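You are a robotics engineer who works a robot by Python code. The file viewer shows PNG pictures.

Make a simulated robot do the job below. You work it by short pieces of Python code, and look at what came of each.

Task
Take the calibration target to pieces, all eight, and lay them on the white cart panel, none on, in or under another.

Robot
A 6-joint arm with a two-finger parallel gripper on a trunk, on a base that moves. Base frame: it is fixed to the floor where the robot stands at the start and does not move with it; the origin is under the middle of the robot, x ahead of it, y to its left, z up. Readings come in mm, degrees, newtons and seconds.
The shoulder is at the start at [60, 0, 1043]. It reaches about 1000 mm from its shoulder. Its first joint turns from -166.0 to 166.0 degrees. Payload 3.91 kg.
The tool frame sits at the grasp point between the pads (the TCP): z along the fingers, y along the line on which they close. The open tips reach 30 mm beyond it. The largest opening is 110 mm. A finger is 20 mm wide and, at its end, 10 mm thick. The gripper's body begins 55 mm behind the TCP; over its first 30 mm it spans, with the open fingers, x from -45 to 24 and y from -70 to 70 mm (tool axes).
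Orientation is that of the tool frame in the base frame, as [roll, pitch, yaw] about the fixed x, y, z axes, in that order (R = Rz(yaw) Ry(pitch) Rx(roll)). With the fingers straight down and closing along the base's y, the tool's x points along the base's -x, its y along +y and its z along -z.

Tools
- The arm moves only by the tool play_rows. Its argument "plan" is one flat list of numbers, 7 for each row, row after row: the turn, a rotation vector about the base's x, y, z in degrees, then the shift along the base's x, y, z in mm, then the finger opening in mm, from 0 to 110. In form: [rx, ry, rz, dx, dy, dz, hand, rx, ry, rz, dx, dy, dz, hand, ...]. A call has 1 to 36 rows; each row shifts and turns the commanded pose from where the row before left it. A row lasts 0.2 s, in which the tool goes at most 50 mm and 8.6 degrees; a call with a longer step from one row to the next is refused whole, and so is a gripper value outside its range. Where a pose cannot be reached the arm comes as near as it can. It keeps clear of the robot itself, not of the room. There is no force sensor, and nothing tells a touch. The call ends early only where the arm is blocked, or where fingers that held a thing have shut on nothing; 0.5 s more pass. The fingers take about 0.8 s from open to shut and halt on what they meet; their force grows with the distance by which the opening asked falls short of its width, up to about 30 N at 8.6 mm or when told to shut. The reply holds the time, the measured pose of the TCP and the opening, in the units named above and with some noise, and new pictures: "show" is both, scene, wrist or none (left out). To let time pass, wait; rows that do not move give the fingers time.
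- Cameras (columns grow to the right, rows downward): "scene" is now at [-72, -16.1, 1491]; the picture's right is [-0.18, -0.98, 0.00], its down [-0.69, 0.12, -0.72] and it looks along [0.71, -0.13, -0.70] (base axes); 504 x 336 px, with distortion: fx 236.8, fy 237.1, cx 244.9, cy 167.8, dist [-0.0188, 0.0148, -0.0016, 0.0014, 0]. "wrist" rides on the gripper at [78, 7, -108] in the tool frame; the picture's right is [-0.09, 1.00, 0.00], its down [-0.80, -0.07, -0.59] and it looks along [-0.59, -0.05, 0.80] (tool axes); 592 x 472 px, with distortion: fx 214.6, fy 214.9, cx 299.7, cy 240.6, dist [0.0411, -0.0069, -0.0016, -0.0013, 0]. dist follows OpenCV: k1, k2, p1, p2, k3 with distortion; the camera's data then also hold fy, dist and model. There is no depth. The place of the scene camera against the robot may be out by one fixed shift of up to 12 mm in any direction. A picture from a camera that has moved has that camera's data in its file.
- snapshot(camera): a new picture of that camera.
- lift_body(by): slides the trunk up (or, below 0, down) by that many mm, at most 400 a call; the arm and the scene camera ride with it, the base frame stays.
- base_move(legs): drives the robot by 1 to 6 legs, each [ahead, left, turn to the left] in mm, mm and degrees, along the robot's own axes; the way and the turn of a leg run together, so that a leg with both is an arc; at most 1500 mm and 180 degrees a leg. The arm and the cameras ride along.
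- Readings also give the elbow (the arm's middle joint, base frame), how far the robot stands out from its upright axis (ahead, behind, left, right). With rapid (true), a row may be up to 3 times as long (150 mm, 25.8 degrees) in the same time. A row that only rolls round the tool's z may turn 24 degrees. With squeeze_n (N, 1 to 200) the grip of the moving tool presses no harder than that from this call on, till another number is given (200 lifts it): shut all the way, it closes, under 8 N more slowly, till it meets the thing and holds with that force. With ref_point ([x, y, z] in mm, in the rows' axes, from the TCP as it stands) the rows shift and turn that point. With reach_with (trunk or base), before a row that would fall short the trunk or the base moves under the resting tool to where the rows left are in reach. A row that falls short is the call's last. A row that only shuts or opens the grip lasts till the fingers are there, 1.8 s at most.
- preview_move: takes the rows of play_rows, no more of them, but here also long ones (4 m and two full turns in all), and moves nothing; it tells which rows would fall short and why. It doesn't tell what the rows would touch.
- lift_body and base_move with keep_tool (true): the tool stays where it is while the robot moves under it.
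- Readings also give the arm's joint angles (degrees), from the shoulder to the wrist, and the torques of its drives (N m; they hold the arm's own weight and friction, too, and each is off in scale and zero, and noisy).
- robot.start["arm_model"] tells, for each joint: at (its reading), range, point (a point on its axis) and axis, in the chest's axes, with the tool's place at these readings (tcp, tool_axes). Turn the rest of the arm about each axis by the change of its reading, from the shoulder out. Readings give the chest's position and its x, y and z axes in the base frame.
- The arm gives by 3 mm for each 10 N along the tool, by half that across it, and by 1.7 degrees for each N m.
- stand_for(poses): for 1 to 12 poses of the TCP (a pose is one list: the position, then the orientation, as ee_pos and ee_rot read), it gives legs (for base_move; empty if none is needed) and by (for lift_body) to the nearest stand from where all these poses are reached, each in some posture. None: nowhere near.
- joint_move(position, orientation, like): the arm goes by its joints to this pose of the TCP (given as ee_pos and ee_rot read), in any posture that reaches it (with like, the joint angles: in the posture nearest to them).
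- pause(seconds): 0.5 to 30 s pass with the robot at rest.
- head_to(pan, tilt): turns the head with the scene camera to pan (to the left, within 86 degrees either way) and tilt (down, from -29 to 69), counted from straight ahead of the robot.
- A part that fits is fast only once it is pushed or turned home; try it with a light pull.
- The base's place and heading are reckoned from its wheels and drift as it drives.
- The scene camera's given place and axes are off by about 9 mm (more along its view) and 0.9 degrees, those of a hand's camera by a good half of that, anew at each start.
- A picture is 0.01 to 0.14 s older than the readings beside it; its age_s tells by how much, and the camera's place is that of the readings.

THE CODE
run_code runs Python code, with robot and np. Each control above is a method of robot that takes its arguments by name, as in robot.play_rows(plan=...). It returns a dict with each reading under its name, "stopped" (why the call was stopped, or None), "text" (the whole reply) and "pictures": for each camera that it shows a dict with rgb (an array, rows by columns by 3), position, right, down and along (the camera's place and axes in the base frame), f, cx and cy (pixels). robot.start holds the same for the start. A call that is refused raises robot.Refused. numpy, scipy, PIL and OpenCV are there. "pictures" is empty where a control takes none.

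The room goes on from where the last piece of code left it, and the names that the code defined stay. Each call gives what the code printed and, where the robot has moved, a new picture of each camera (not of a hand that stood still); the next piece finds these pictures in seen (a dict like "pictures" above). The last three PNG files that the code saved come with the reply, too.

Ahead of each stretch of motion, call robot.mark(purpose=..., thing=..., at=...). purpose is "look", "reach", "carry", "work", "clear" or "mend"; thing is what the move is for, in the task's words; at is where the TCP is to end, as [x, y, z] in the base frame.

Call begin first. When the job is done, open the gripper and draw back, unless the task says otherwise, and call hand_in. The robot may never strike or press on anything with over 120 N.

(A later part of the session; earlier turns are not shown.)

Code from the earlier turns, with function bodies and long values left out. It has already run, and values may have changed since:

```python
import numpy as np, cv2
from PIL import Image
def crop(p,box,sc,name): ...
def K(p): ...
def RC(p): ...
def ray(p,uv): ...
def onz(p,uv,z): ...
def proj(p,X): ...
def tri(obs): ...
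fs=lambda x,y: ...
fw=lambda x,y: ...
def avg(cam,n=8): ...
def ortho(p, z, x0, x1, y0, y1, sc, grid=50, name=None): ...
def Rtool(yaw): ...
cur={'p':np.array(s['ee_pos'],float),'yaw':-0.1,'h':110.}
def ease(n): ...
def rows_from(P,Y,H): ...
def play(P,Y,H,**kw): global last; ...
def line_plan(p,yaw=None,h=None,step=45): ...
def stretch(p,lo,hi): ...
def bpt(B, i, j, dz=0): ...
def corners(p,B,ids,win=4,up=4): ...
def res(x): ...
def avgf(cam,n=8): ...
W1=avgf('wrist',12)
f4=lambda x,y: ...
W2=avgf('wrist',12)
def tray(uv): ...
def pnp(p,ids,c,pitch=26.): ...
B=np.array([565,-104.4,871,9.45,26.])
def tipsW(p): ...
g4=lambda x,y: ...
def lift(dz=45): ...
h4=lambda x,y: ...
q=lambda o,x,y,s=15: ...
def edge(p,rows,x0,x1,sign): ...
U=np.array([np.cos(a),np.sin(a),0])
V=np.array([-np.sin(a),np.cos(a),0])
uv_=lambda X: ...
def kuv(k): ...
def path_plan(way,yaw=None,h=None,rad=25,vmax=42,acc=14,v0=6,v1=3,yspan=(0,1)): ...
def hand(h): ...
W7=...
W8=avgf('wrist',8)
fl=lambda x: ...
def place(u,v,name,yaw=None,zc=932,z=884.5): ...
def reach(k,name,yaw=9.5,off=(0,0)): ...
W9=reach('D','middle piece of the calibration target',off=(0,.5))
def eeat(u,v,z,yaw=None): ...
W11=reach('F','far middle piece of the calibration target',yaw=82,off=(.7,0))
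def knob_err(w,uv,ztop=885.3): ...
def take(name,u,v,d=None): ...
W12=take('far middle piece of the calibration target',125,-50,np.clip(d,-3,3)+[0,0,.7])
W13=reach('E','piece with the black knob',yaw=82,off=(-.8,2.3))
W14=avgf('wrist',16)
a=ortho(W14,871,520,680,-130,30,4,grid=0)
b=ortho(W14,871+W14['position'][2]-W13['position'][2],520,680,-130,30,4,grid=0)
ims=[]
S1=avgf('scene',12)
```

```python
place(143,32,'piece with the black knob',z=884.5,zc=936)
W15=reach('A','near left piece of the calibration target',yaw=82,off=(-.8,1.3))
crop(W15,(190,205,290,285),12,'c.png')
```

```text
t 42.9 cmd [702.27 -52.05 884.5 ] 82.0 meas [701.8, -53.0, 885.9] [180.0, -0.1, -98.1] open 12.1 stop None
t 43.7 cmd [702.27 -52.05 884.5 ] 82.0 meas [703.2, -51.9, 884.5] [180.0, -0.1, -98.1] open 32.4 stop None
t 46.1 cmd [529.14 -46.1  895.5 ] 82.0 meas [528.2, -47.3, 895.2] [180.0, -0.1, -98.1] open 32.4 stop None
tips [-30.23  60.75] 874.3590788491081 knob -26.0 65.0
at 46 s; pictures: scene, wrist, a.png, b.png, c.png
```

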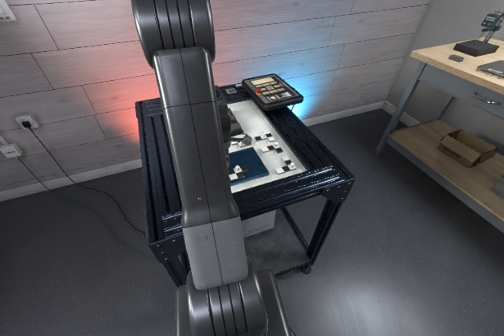

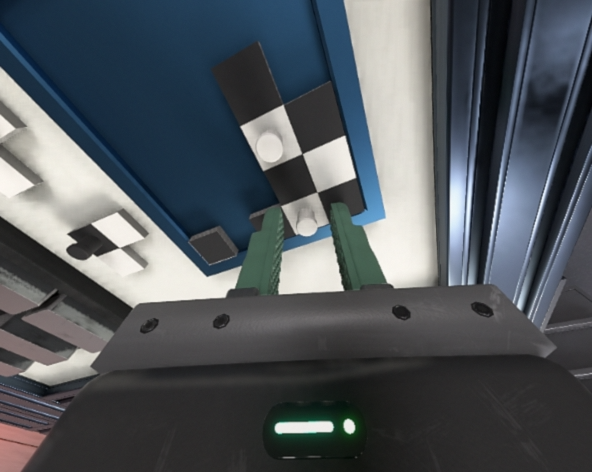

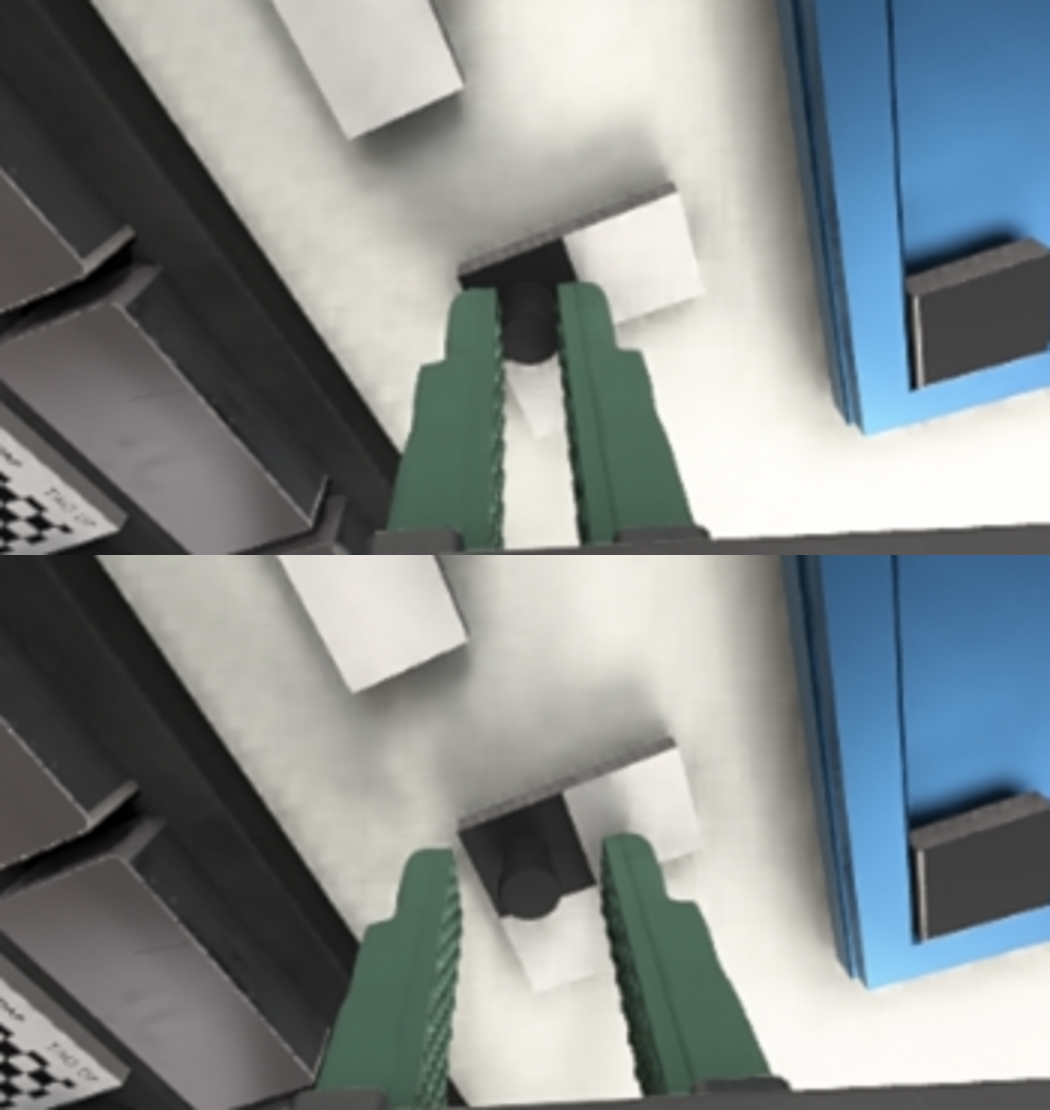

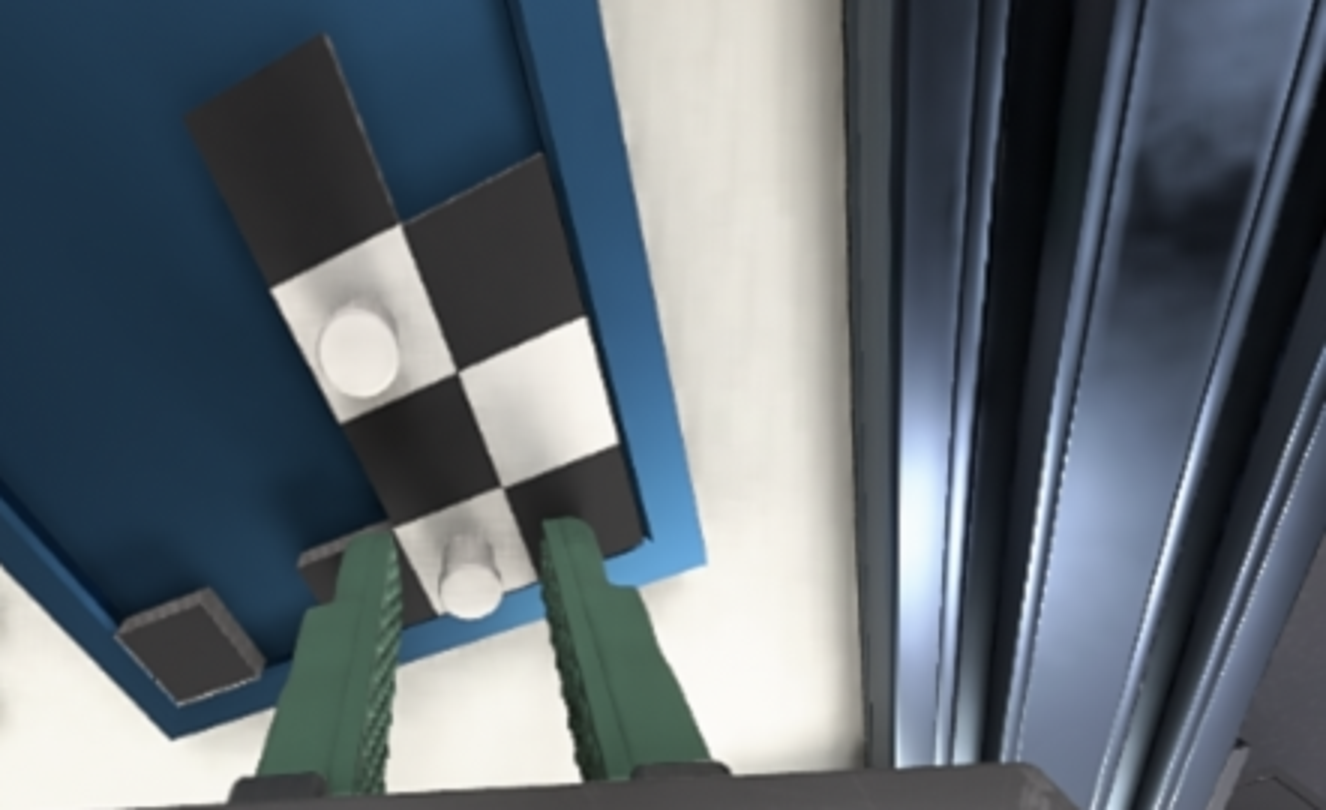

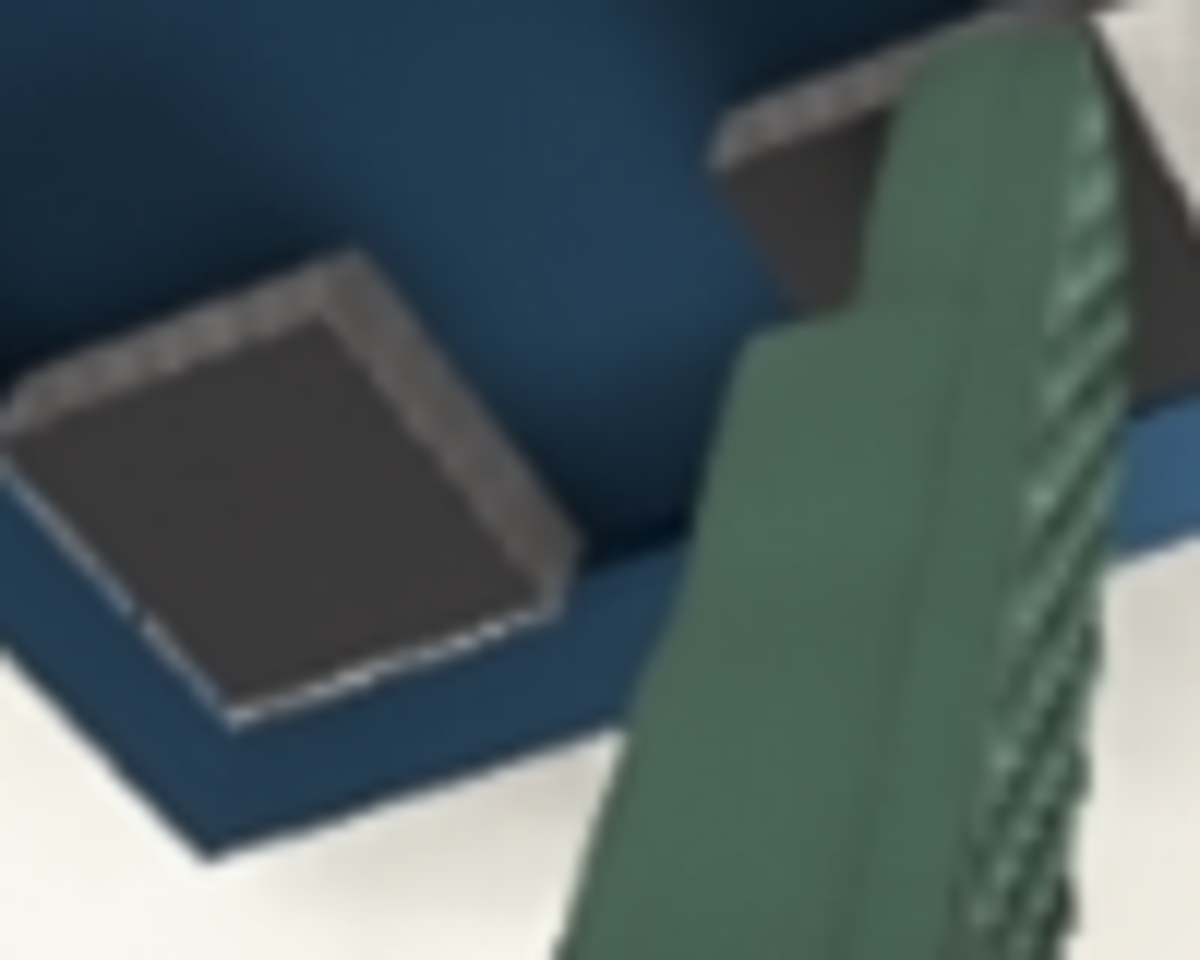

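```python
W16=take('near left piece of the calibration target',-50,163)
```

```text
t 46.8 cmd [529.14 -46.1  895.5 ] 82.0 meas [528.1, -47.2, 895.5] [179.9, -0.1, -98.1] open 12.6 stop None
t 48.8 cmd [529.14 -46.1  940.5 ] 82.0 meas [528.8, -47.8, 940.4] [179.9, -0.1, -98.1] open 12.6 stop None
at 49 s; pictures: scene, wrist, b.png
```

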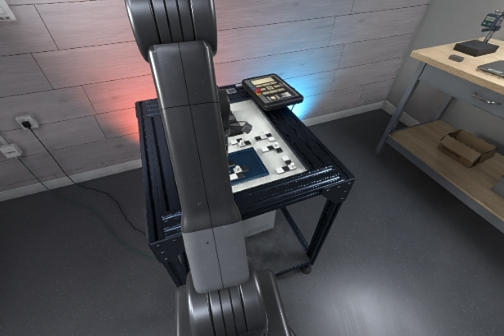

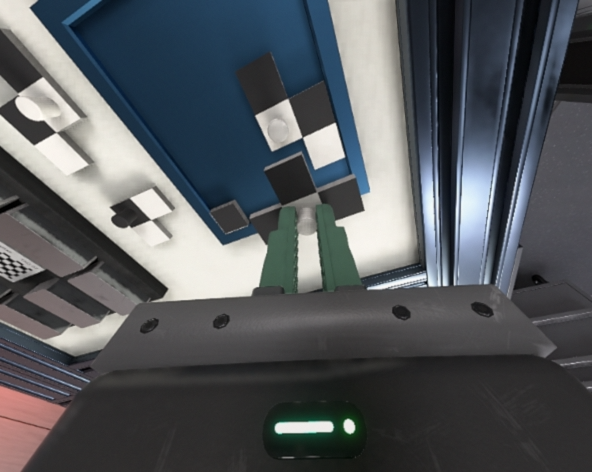

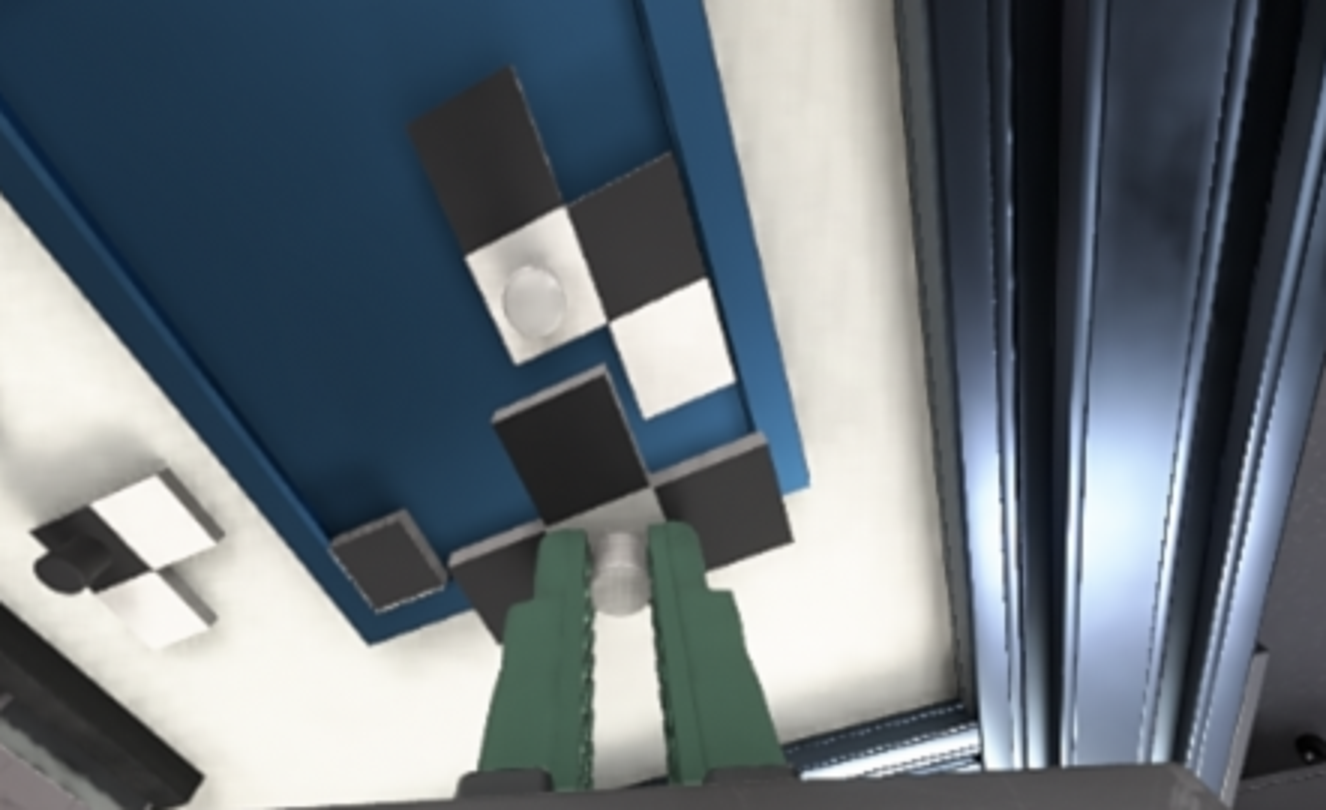

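```python
print('panel near-left corner',uv_(onz(W16,(100+958/3,30+700/3),854.5)))
place(-48,165,'near left piece of the calibration target',z=883.5,zc=936)
W17=reach('B','near middle piece of the calibration target',yaw=82,off=(-.8,2))
```

```text
panel near-left corner [-119.16  209.55]
t 50.5 cmd [492.02  47.78 883.5 ] 82.0 meas [493.4, 48.9, 884.2] [179.9, -0.1, -98.1] open 12.6 stop None
t 51.3 cmd [492.02  47.78 883.5 ] 82.0 meas [493.2, 48.3, 882.1] [179.8, -0.1, -98.1] open 32.7 stop None
t 53.6 cmd [537.56 -96.7  895.5 ] 82.0 meas [536.5, -98.9, 896.0] [179.8, -0.1, -98.1] open 32.7 stop None
tips [-30.91   9.69] 875.2109032959811 knob -26.0 13.0
at 54 s; pictures: scene, wrist, a.png, b.png
```

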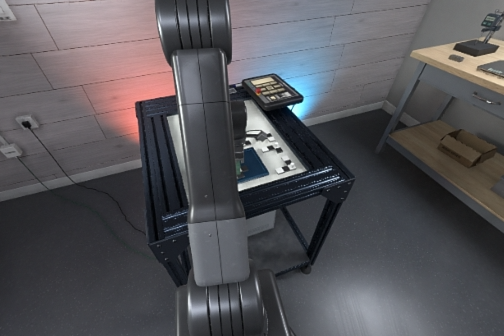

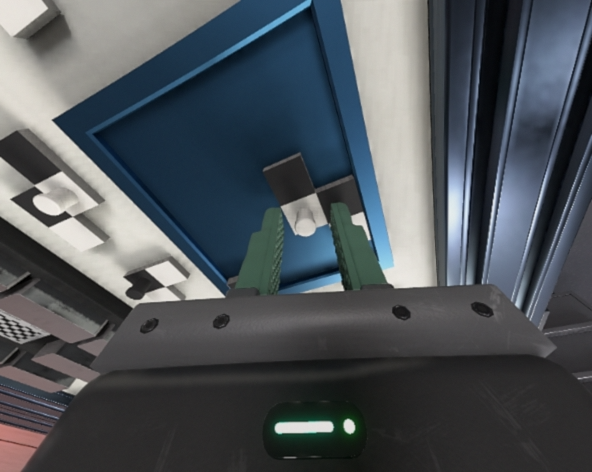

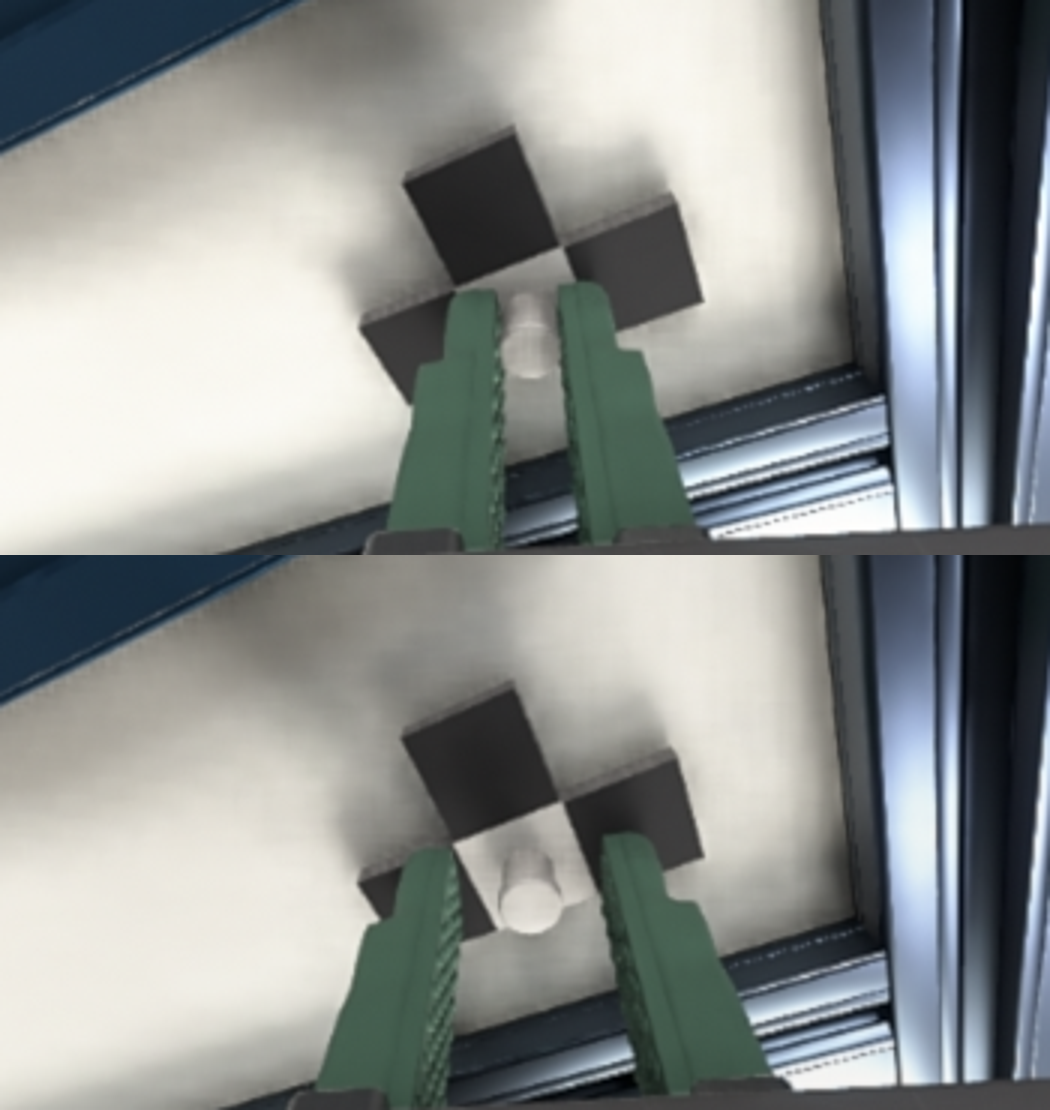

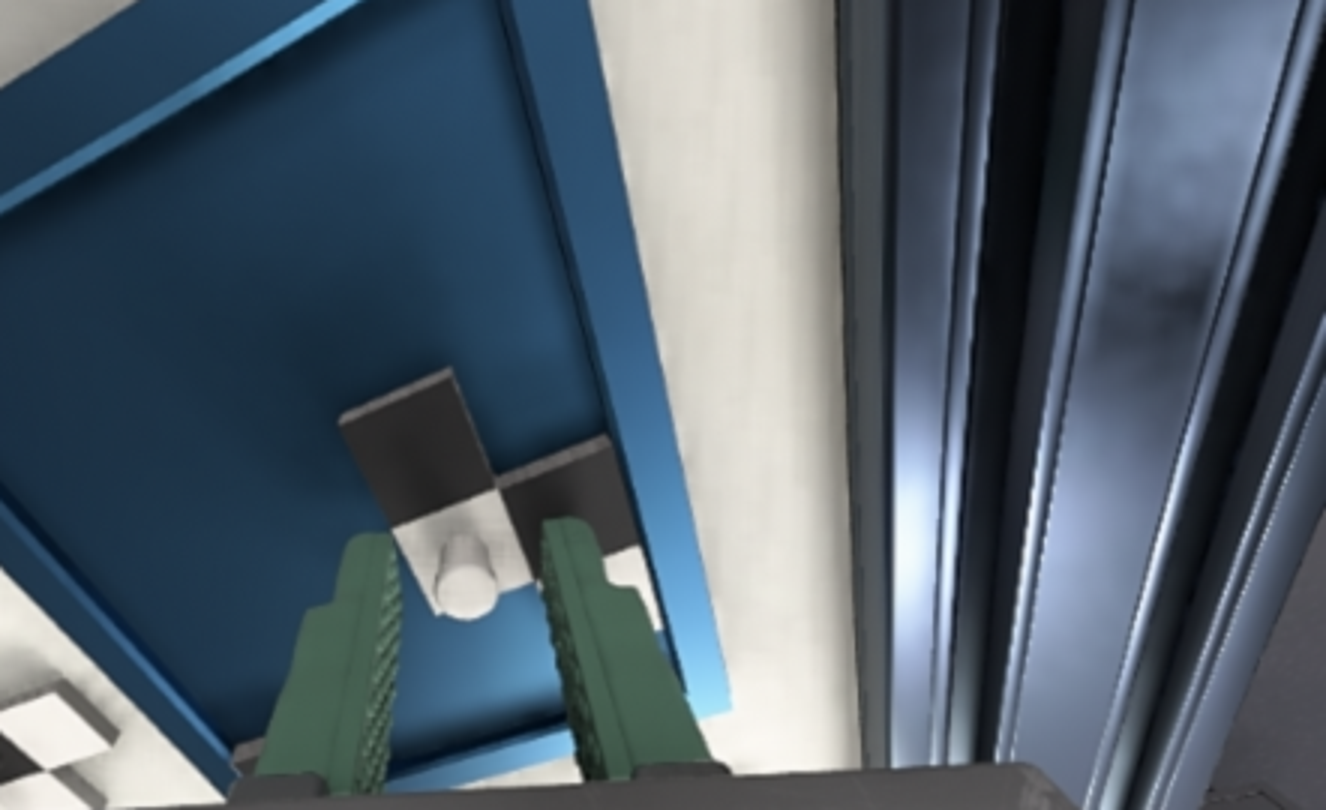

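```python
name='near middle piece of the calibration target'
r=hand(0);assert 9<r['opening']<16
tgt=eeat(58,152,883.5)
robot.mark(purpose='carry',thing=name,at=fl(tgt))
r=play(*path_plan([[*cur['p'][:2],938],[*tgt[:2],936],tgt],rad=20,v0=2,acc=11))
assert r['stopped'] is None and r['opening']>9
robot.mark(purpose='clear',thing=name,at=fl(cur['p']+[0,0,45]))
hand(32)
W18=avgf('wrist',16)
crop(W18,(150,0,450,280),4,'a.png')
u=proj(W18,bpt(B,4.5,.5))[0].round().astype(int);print(u)
crop(stretch(W18,0,160),(u[0]-60,max(0,u[1]-60),u[0]+60,u[1]+60),9,'b.png')
```

```text
t 54.3 cmd [537.56 -96.7  895.5 ] 82.0 meas [536.9, -97.8, 895.1] [179.8, -0.1, -98.1] open 12.4 stop None
t 56.8 cmd [598.72  52.36 883.5 ] 82.0 meas [598.8, 50.1, 882.3] [179.8, -0.1, -98.1] open 12.4 stop None
t 57.5 cmd [598.72  52.36 883.5 ] 82.0 meas [597.3, 51.6, 882.7] [179.8, -0.1, -98.1] open 32.2 stop None
[243  76]
at 58 s; pictures: scene, wrist, a.png, b.png
```

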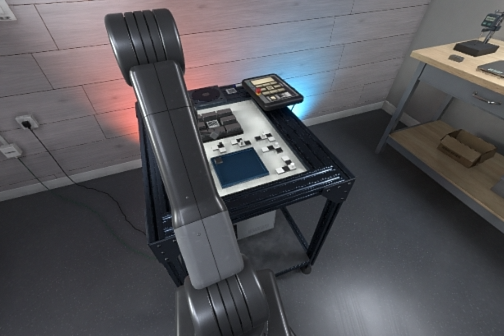

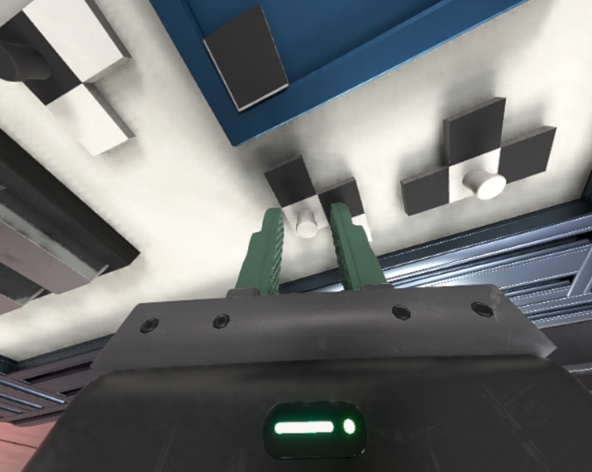

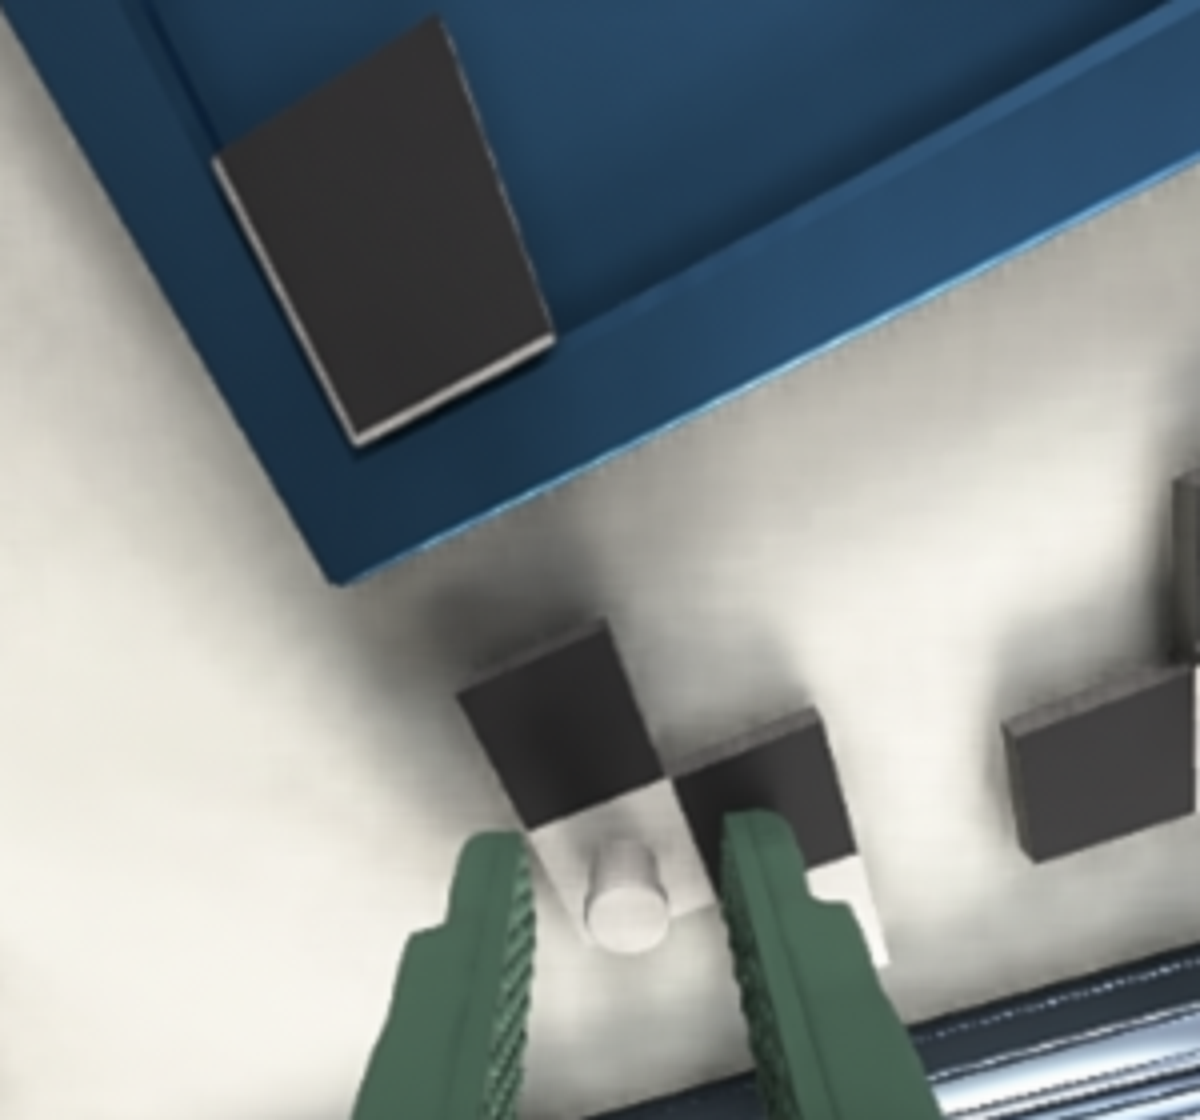

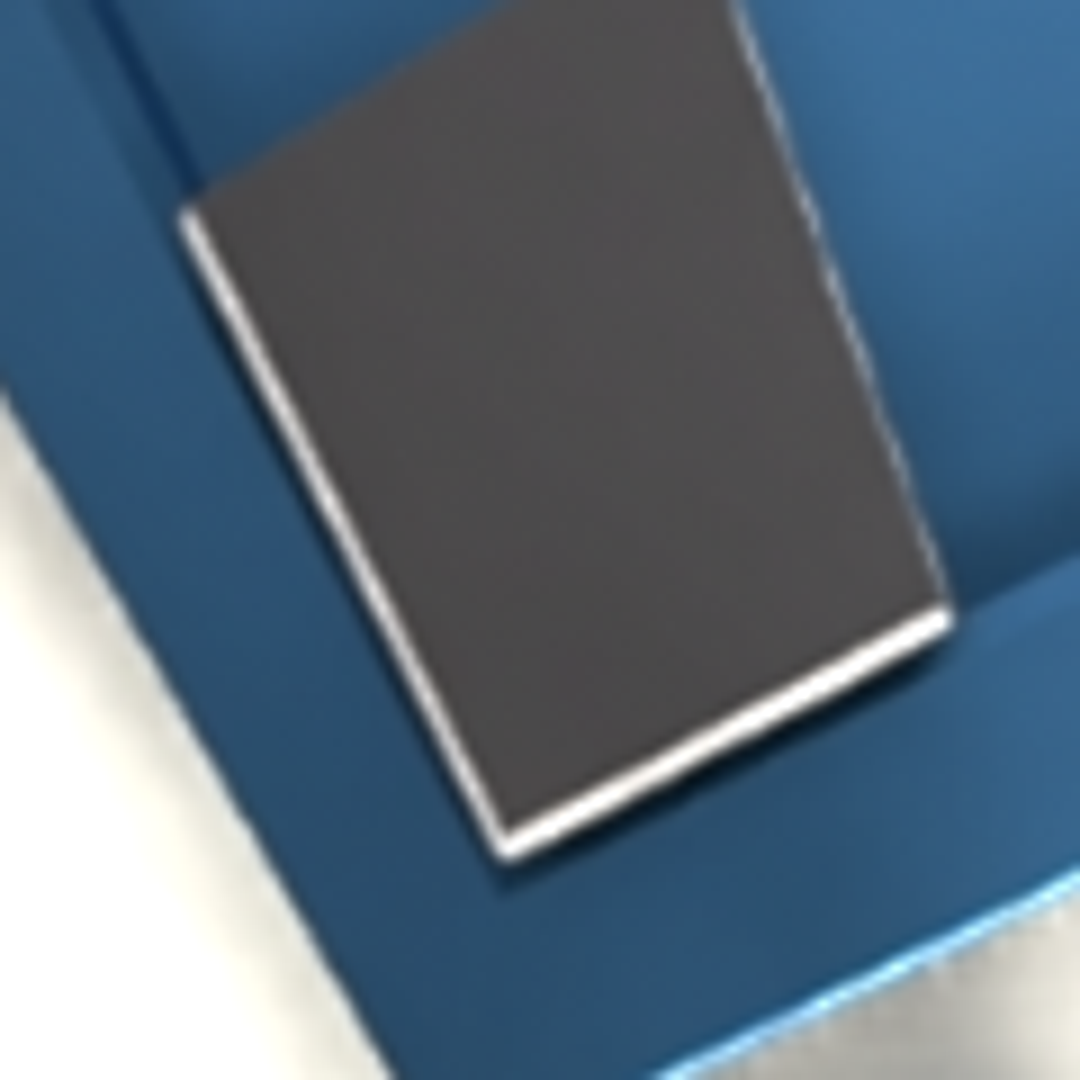

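```python
k4=lambda x,y:(150+x/4-.5,y/4-.5)
for nm,xy in dict(near_right=(439,14),far_right_body=(211,160),far_right_print=(219,155),far_left_body=(356,447),far_left_print=(358,433),near_left_body=(556,344),near_left_print=(549,333)).items():
    print(nm,uv_(onz(W18,k4(*xy),871)))
print('far wall foot',uv_(onz(W18,k4(150,2),865.3)),uv_(onz(W18,k4(215,140),865.3)),'left wall',uv_(onz(W18,k4(700,262),868)),uv_(onz(W18,k4(1000,97),868)))
S2=avgf('scene',12);crop(S2,(195,105,315,205),9,'c.png')
ortho(stretch(W18,0,200),871,570,640,-70,5,12,grid=0,name='a.png');
```

```text
near_right [35.   49.25]
far_right_body [61.2  49.18]
far_right_print [60.22 49.18]
far_left_body [61.19 75.38]
far_left_print [60.19 74.28]
near_left_body [35.02 75.59]
near_left_print [35.34 74.41]
far wall foot [60.99 36.86] [61.32 46.91] left wall [17.56 75.26] [-14.16  75.31]
at 58 s; pictures: c.png, a.png
```

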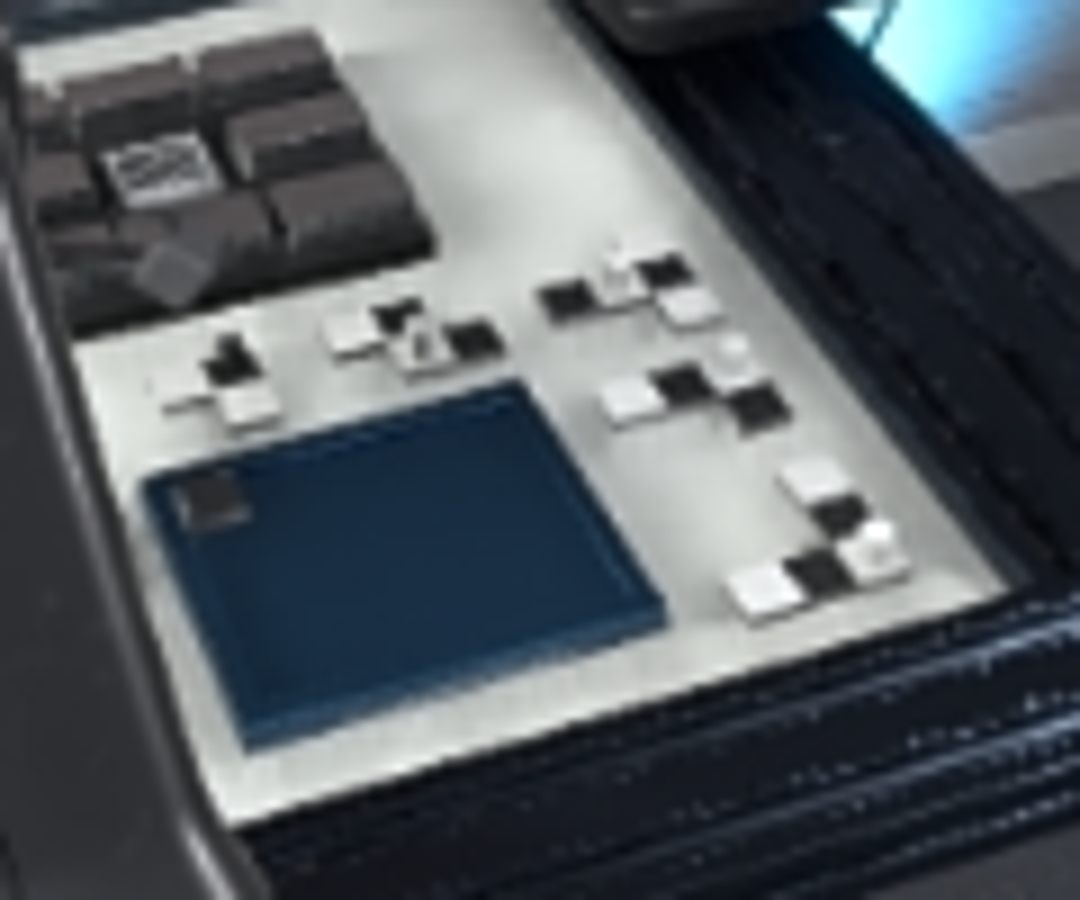

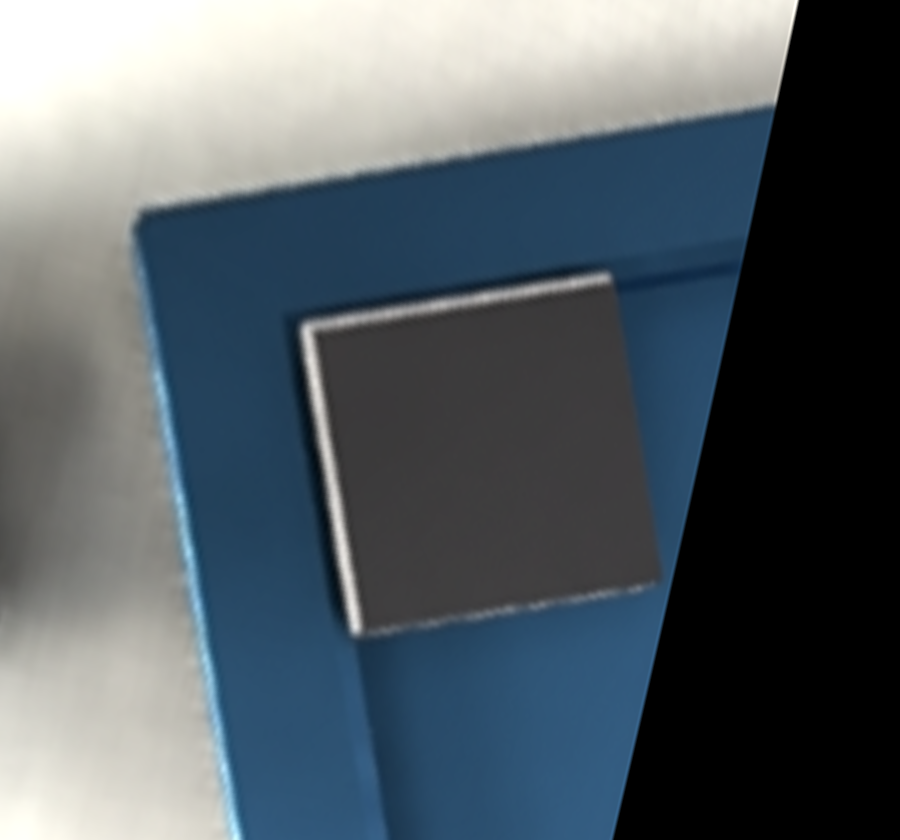

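```python
name='knobless corner square of the calibration target'
tgt=eeat(48.5,64.5,889.3)
robot.mark(purpose='reach',thing=name,at=fl(tgt))
P,Y,H=path_plan([[*cur['p'][:2],925],[*tgt[:2],925],tgt],rad=18,v1=1.5,acc=11)
H=[32,32]+[0]*(len(P)-2);print(np.array(P))
r=play(P,Y,H);print(r['joint torques'])
W19=avgf('wrist',8);print(uv_(tipsW(W19)),tipsW(W19)[2])
crop(W19,(230,150,390,290),7,'a.png')
```

```text
[[598.72  52.36 894.97]
 [598.92  48.89 916.45]
 [600.6   19.31 924.97]
 [602.2   -8.88 924.65]
 [603.4  -29.94 918.43]
 [603.71 -35.51 903.94]
 [603.71 -35.51 893.63]
 [603.71 -35.51 889.3 ]]
t 59.3 cmd [603.71 -35.51 889.3 ] 82.0 meas [604.5, -37.4, 892.3] [-179.9, 0.1, -98.1] open 0.1 stop None
[-1.23, -17.51, -1.43, -3.37, -0.44, -0.27, -0.15]
[45.21 58.62] 870.994374741475
at 59 s; pictures: scene, wrist, a.png
```

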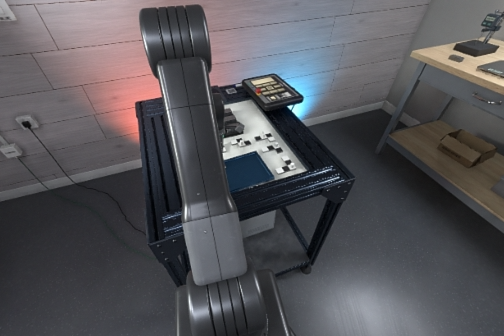

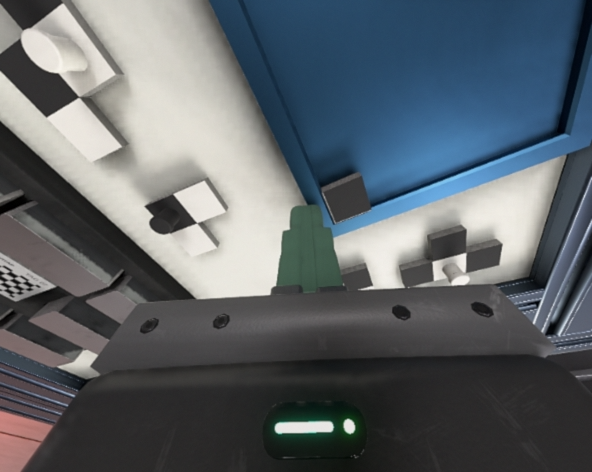

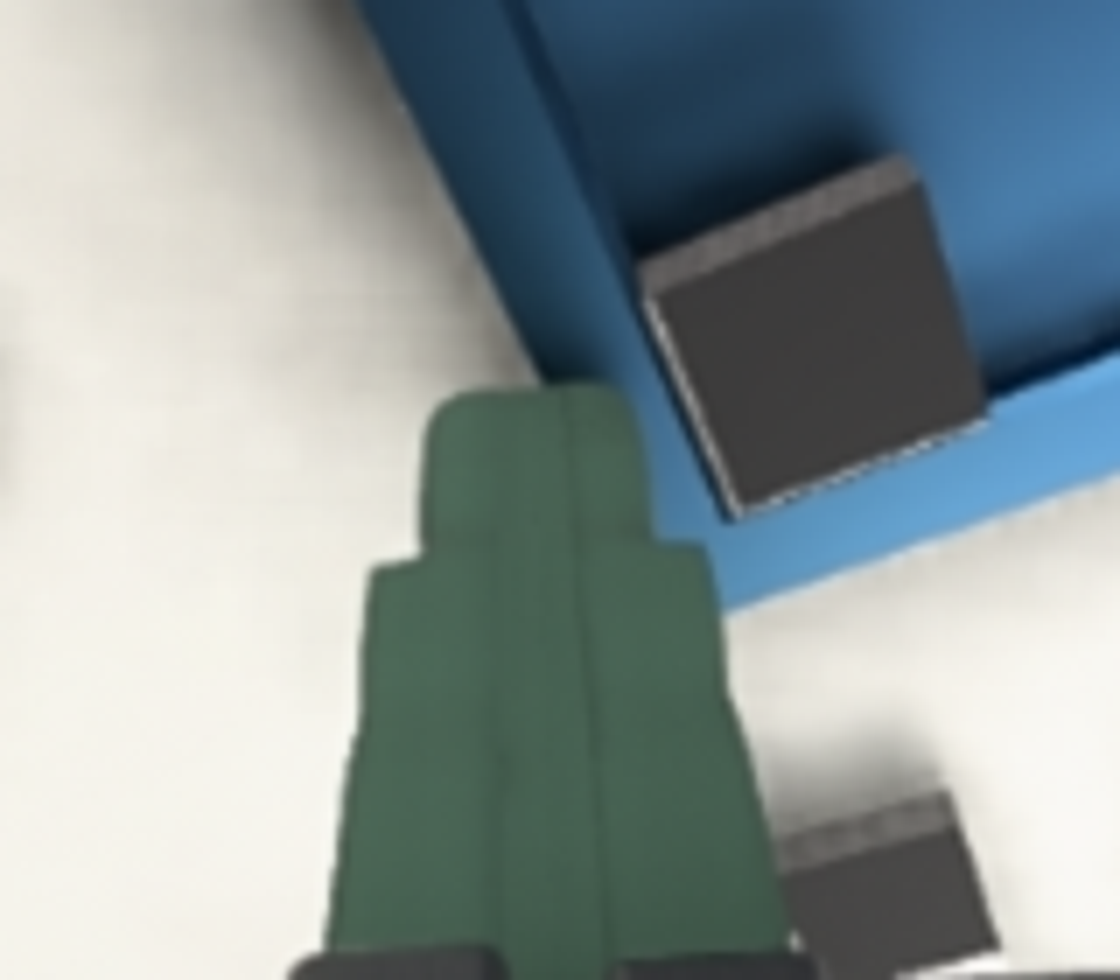

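```python
k7=lambda x,y:(230+x/7-.5,150+y/7-.5)
for nm,xy in dict(near_right=(921,185),far_right_body=(641,298),far_left_body=(735,521),near_left_body=(990,423)).items():
    print(nm,uv_(onz(W19,k7(*xy),871)))
S3=avgf('scene',12)
Image.fromarray(np.hstack([np.array(Image.fromarray(p['rgb']).crop((205,115,310,205)).resize((735,630),Image.BICUBIC)) for p in(S2,S3)])).save('c.png')
W19b=avgf('wrist',8)
Image.fromarray(np.hstack([ortho(p,861,400,760,-200,130,2.2) for p in (W18,W19b)])).save('a.png')
```

```text
near_right [ 3.66 44.65]
far_right_body [29.48 45.09]
far_left_body [28.58 71.33]
near_left_body [ 2.76 70.13]
at 59 s; pictures: c.png, a.png
```

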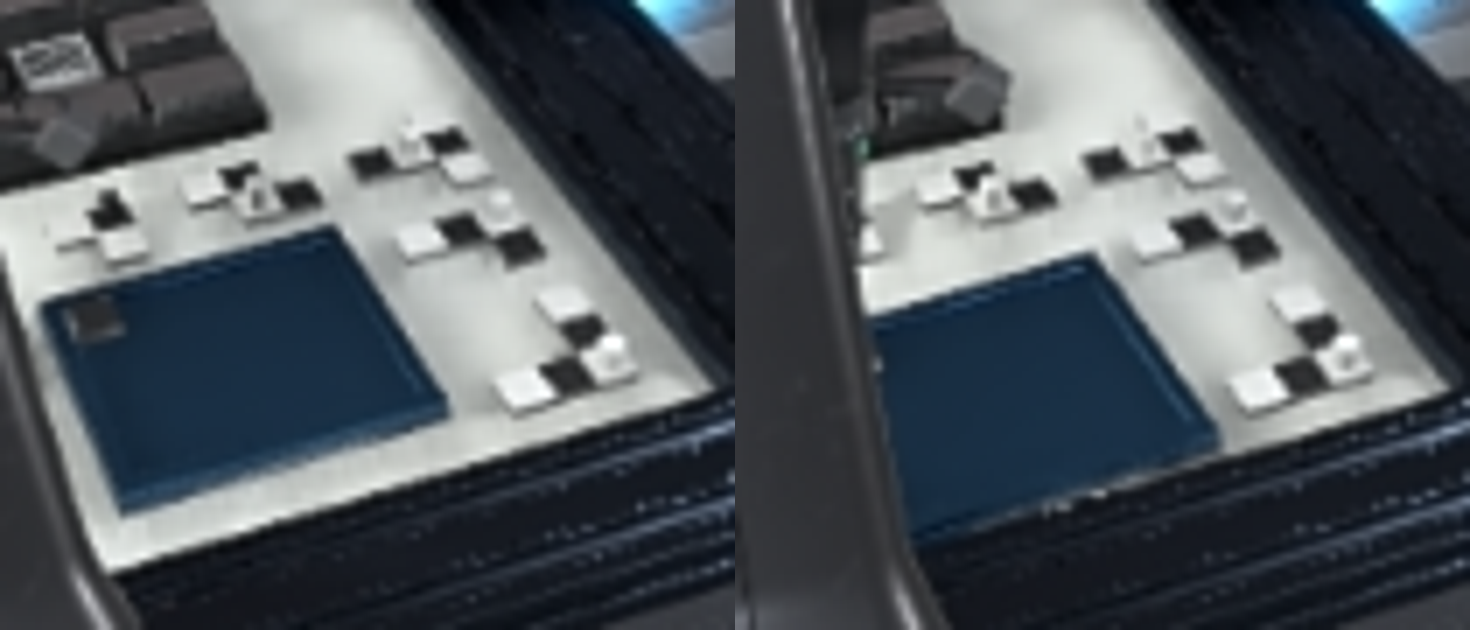

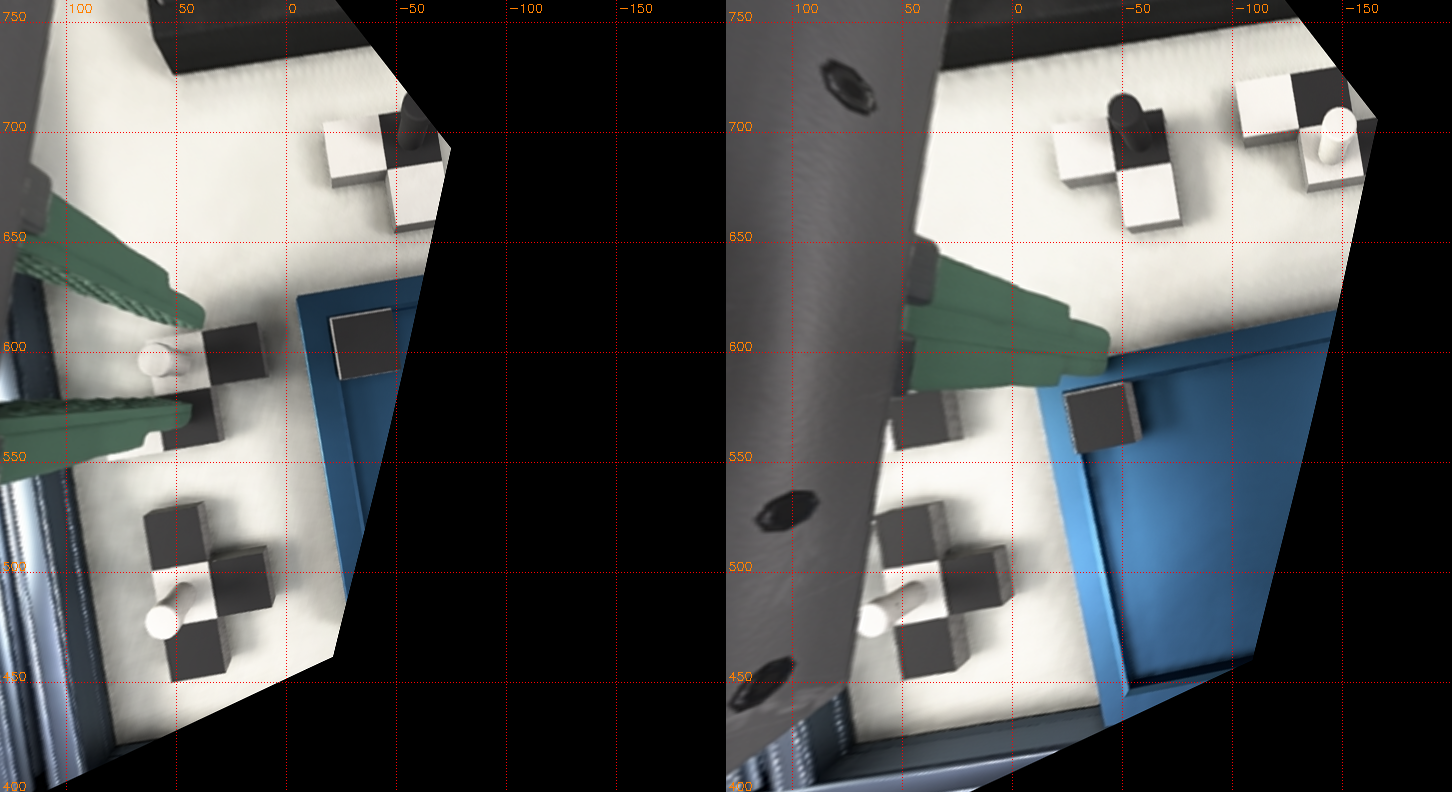

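```python
tgt=cur['p']+U*(-30)+V*(-1.5);tgt[2]=891
robot.mark(purpose='mend',thing=name,at=fl(tgt))
r=play(*path_plan([[*cur['p'][:2],905],[*tgt[:2],905],tgt],rad=7,v0=3,v1=1.5,acc=8));print(r['joint torques'])
W20=avgf('wrist',8);print(uv_(tipsW(W20)),tipsW(W20)[2])
crop(W20,(230,150,390,290),7,'a.png')
```

```text
t 60.7 cmd [574.37 -41.91 891.  ] 82.0 meas [574.7, -43.1, 894.3] [-179.9, 0.1, -98.1] open 0.1 stop None
[-1.47, -16.69, -1.39, -3.57, -0.37, -0.14, -0.14]
[15.21 57.13] 873.1337043644637
at 61 s; pictures: scene, wrist, a.png
```

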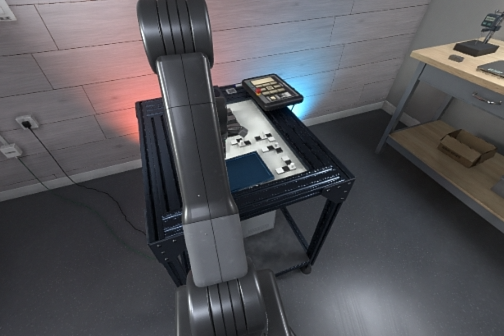

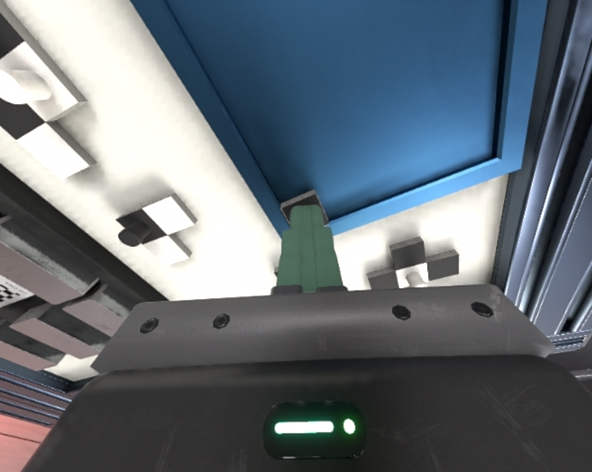

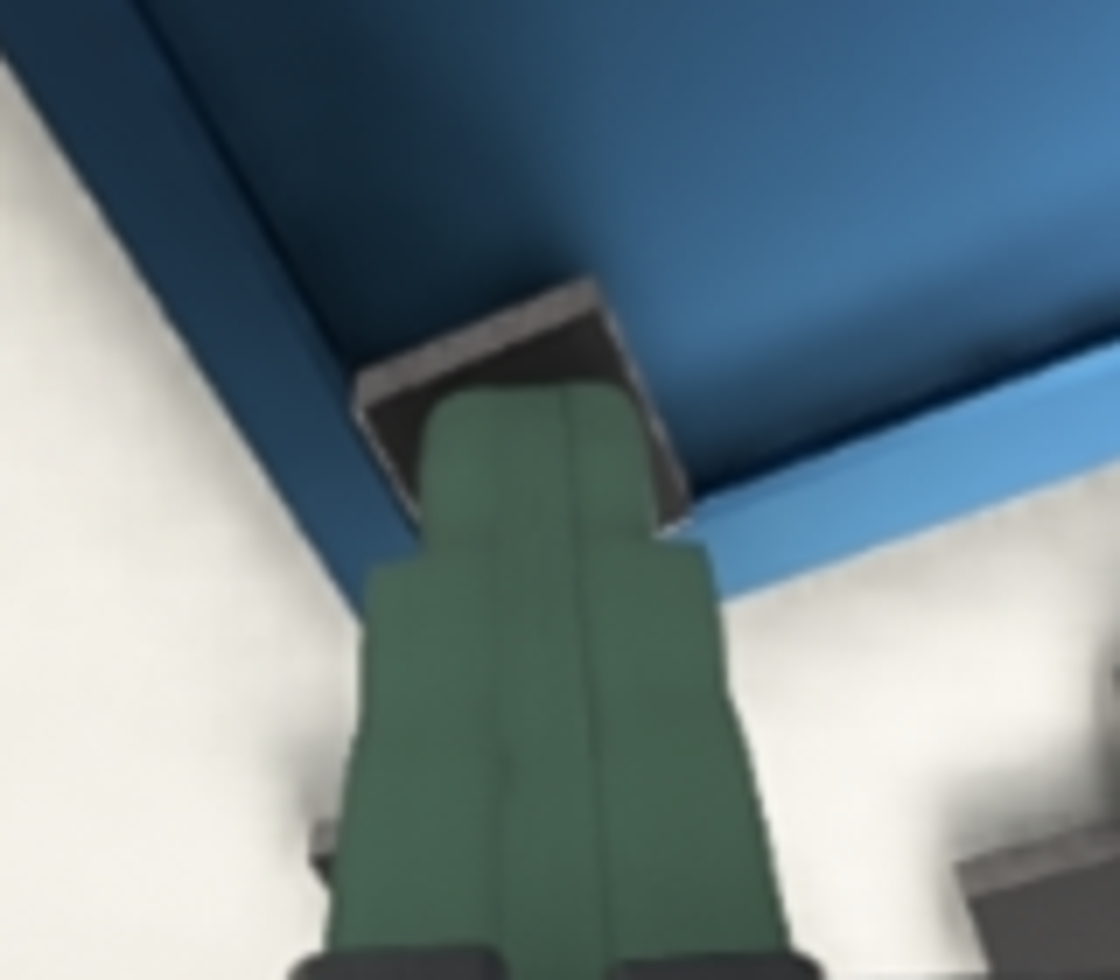

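```python
tgt=cur['p']+V*(-7)+[0,0,.7]
robot.mark(purpose='work',thing=name,at=fl(tgt))
r=play(*line_plan(tgt,step=3));print(r['joint torques'])
W21=avgf('wrist',8);print(uv_(tipsW(W21)),tipsW(W21)[2])
crop(W21,(230,150,390,290),7,'a.png')
Image.fromarray(np.hstack([ortho(p,861,400,760,-200,130,2.2) for p in (W20,W21)])).save('b.png')
```

```text
t 61.8 cmd [575.52 -48.82 891.7 ] 82.0 meas [575.2, -47.8, 893.7] [-179.9, 0.1, -98.1] open 0.1 stop None
[0.69, -17.41, -1.51, -3.87, -1.23, -0.61, -0.16]
[15.43 50.82] 872.9023304198282
at 62 s; pictures: scene, wrist, a.png, b.png
```

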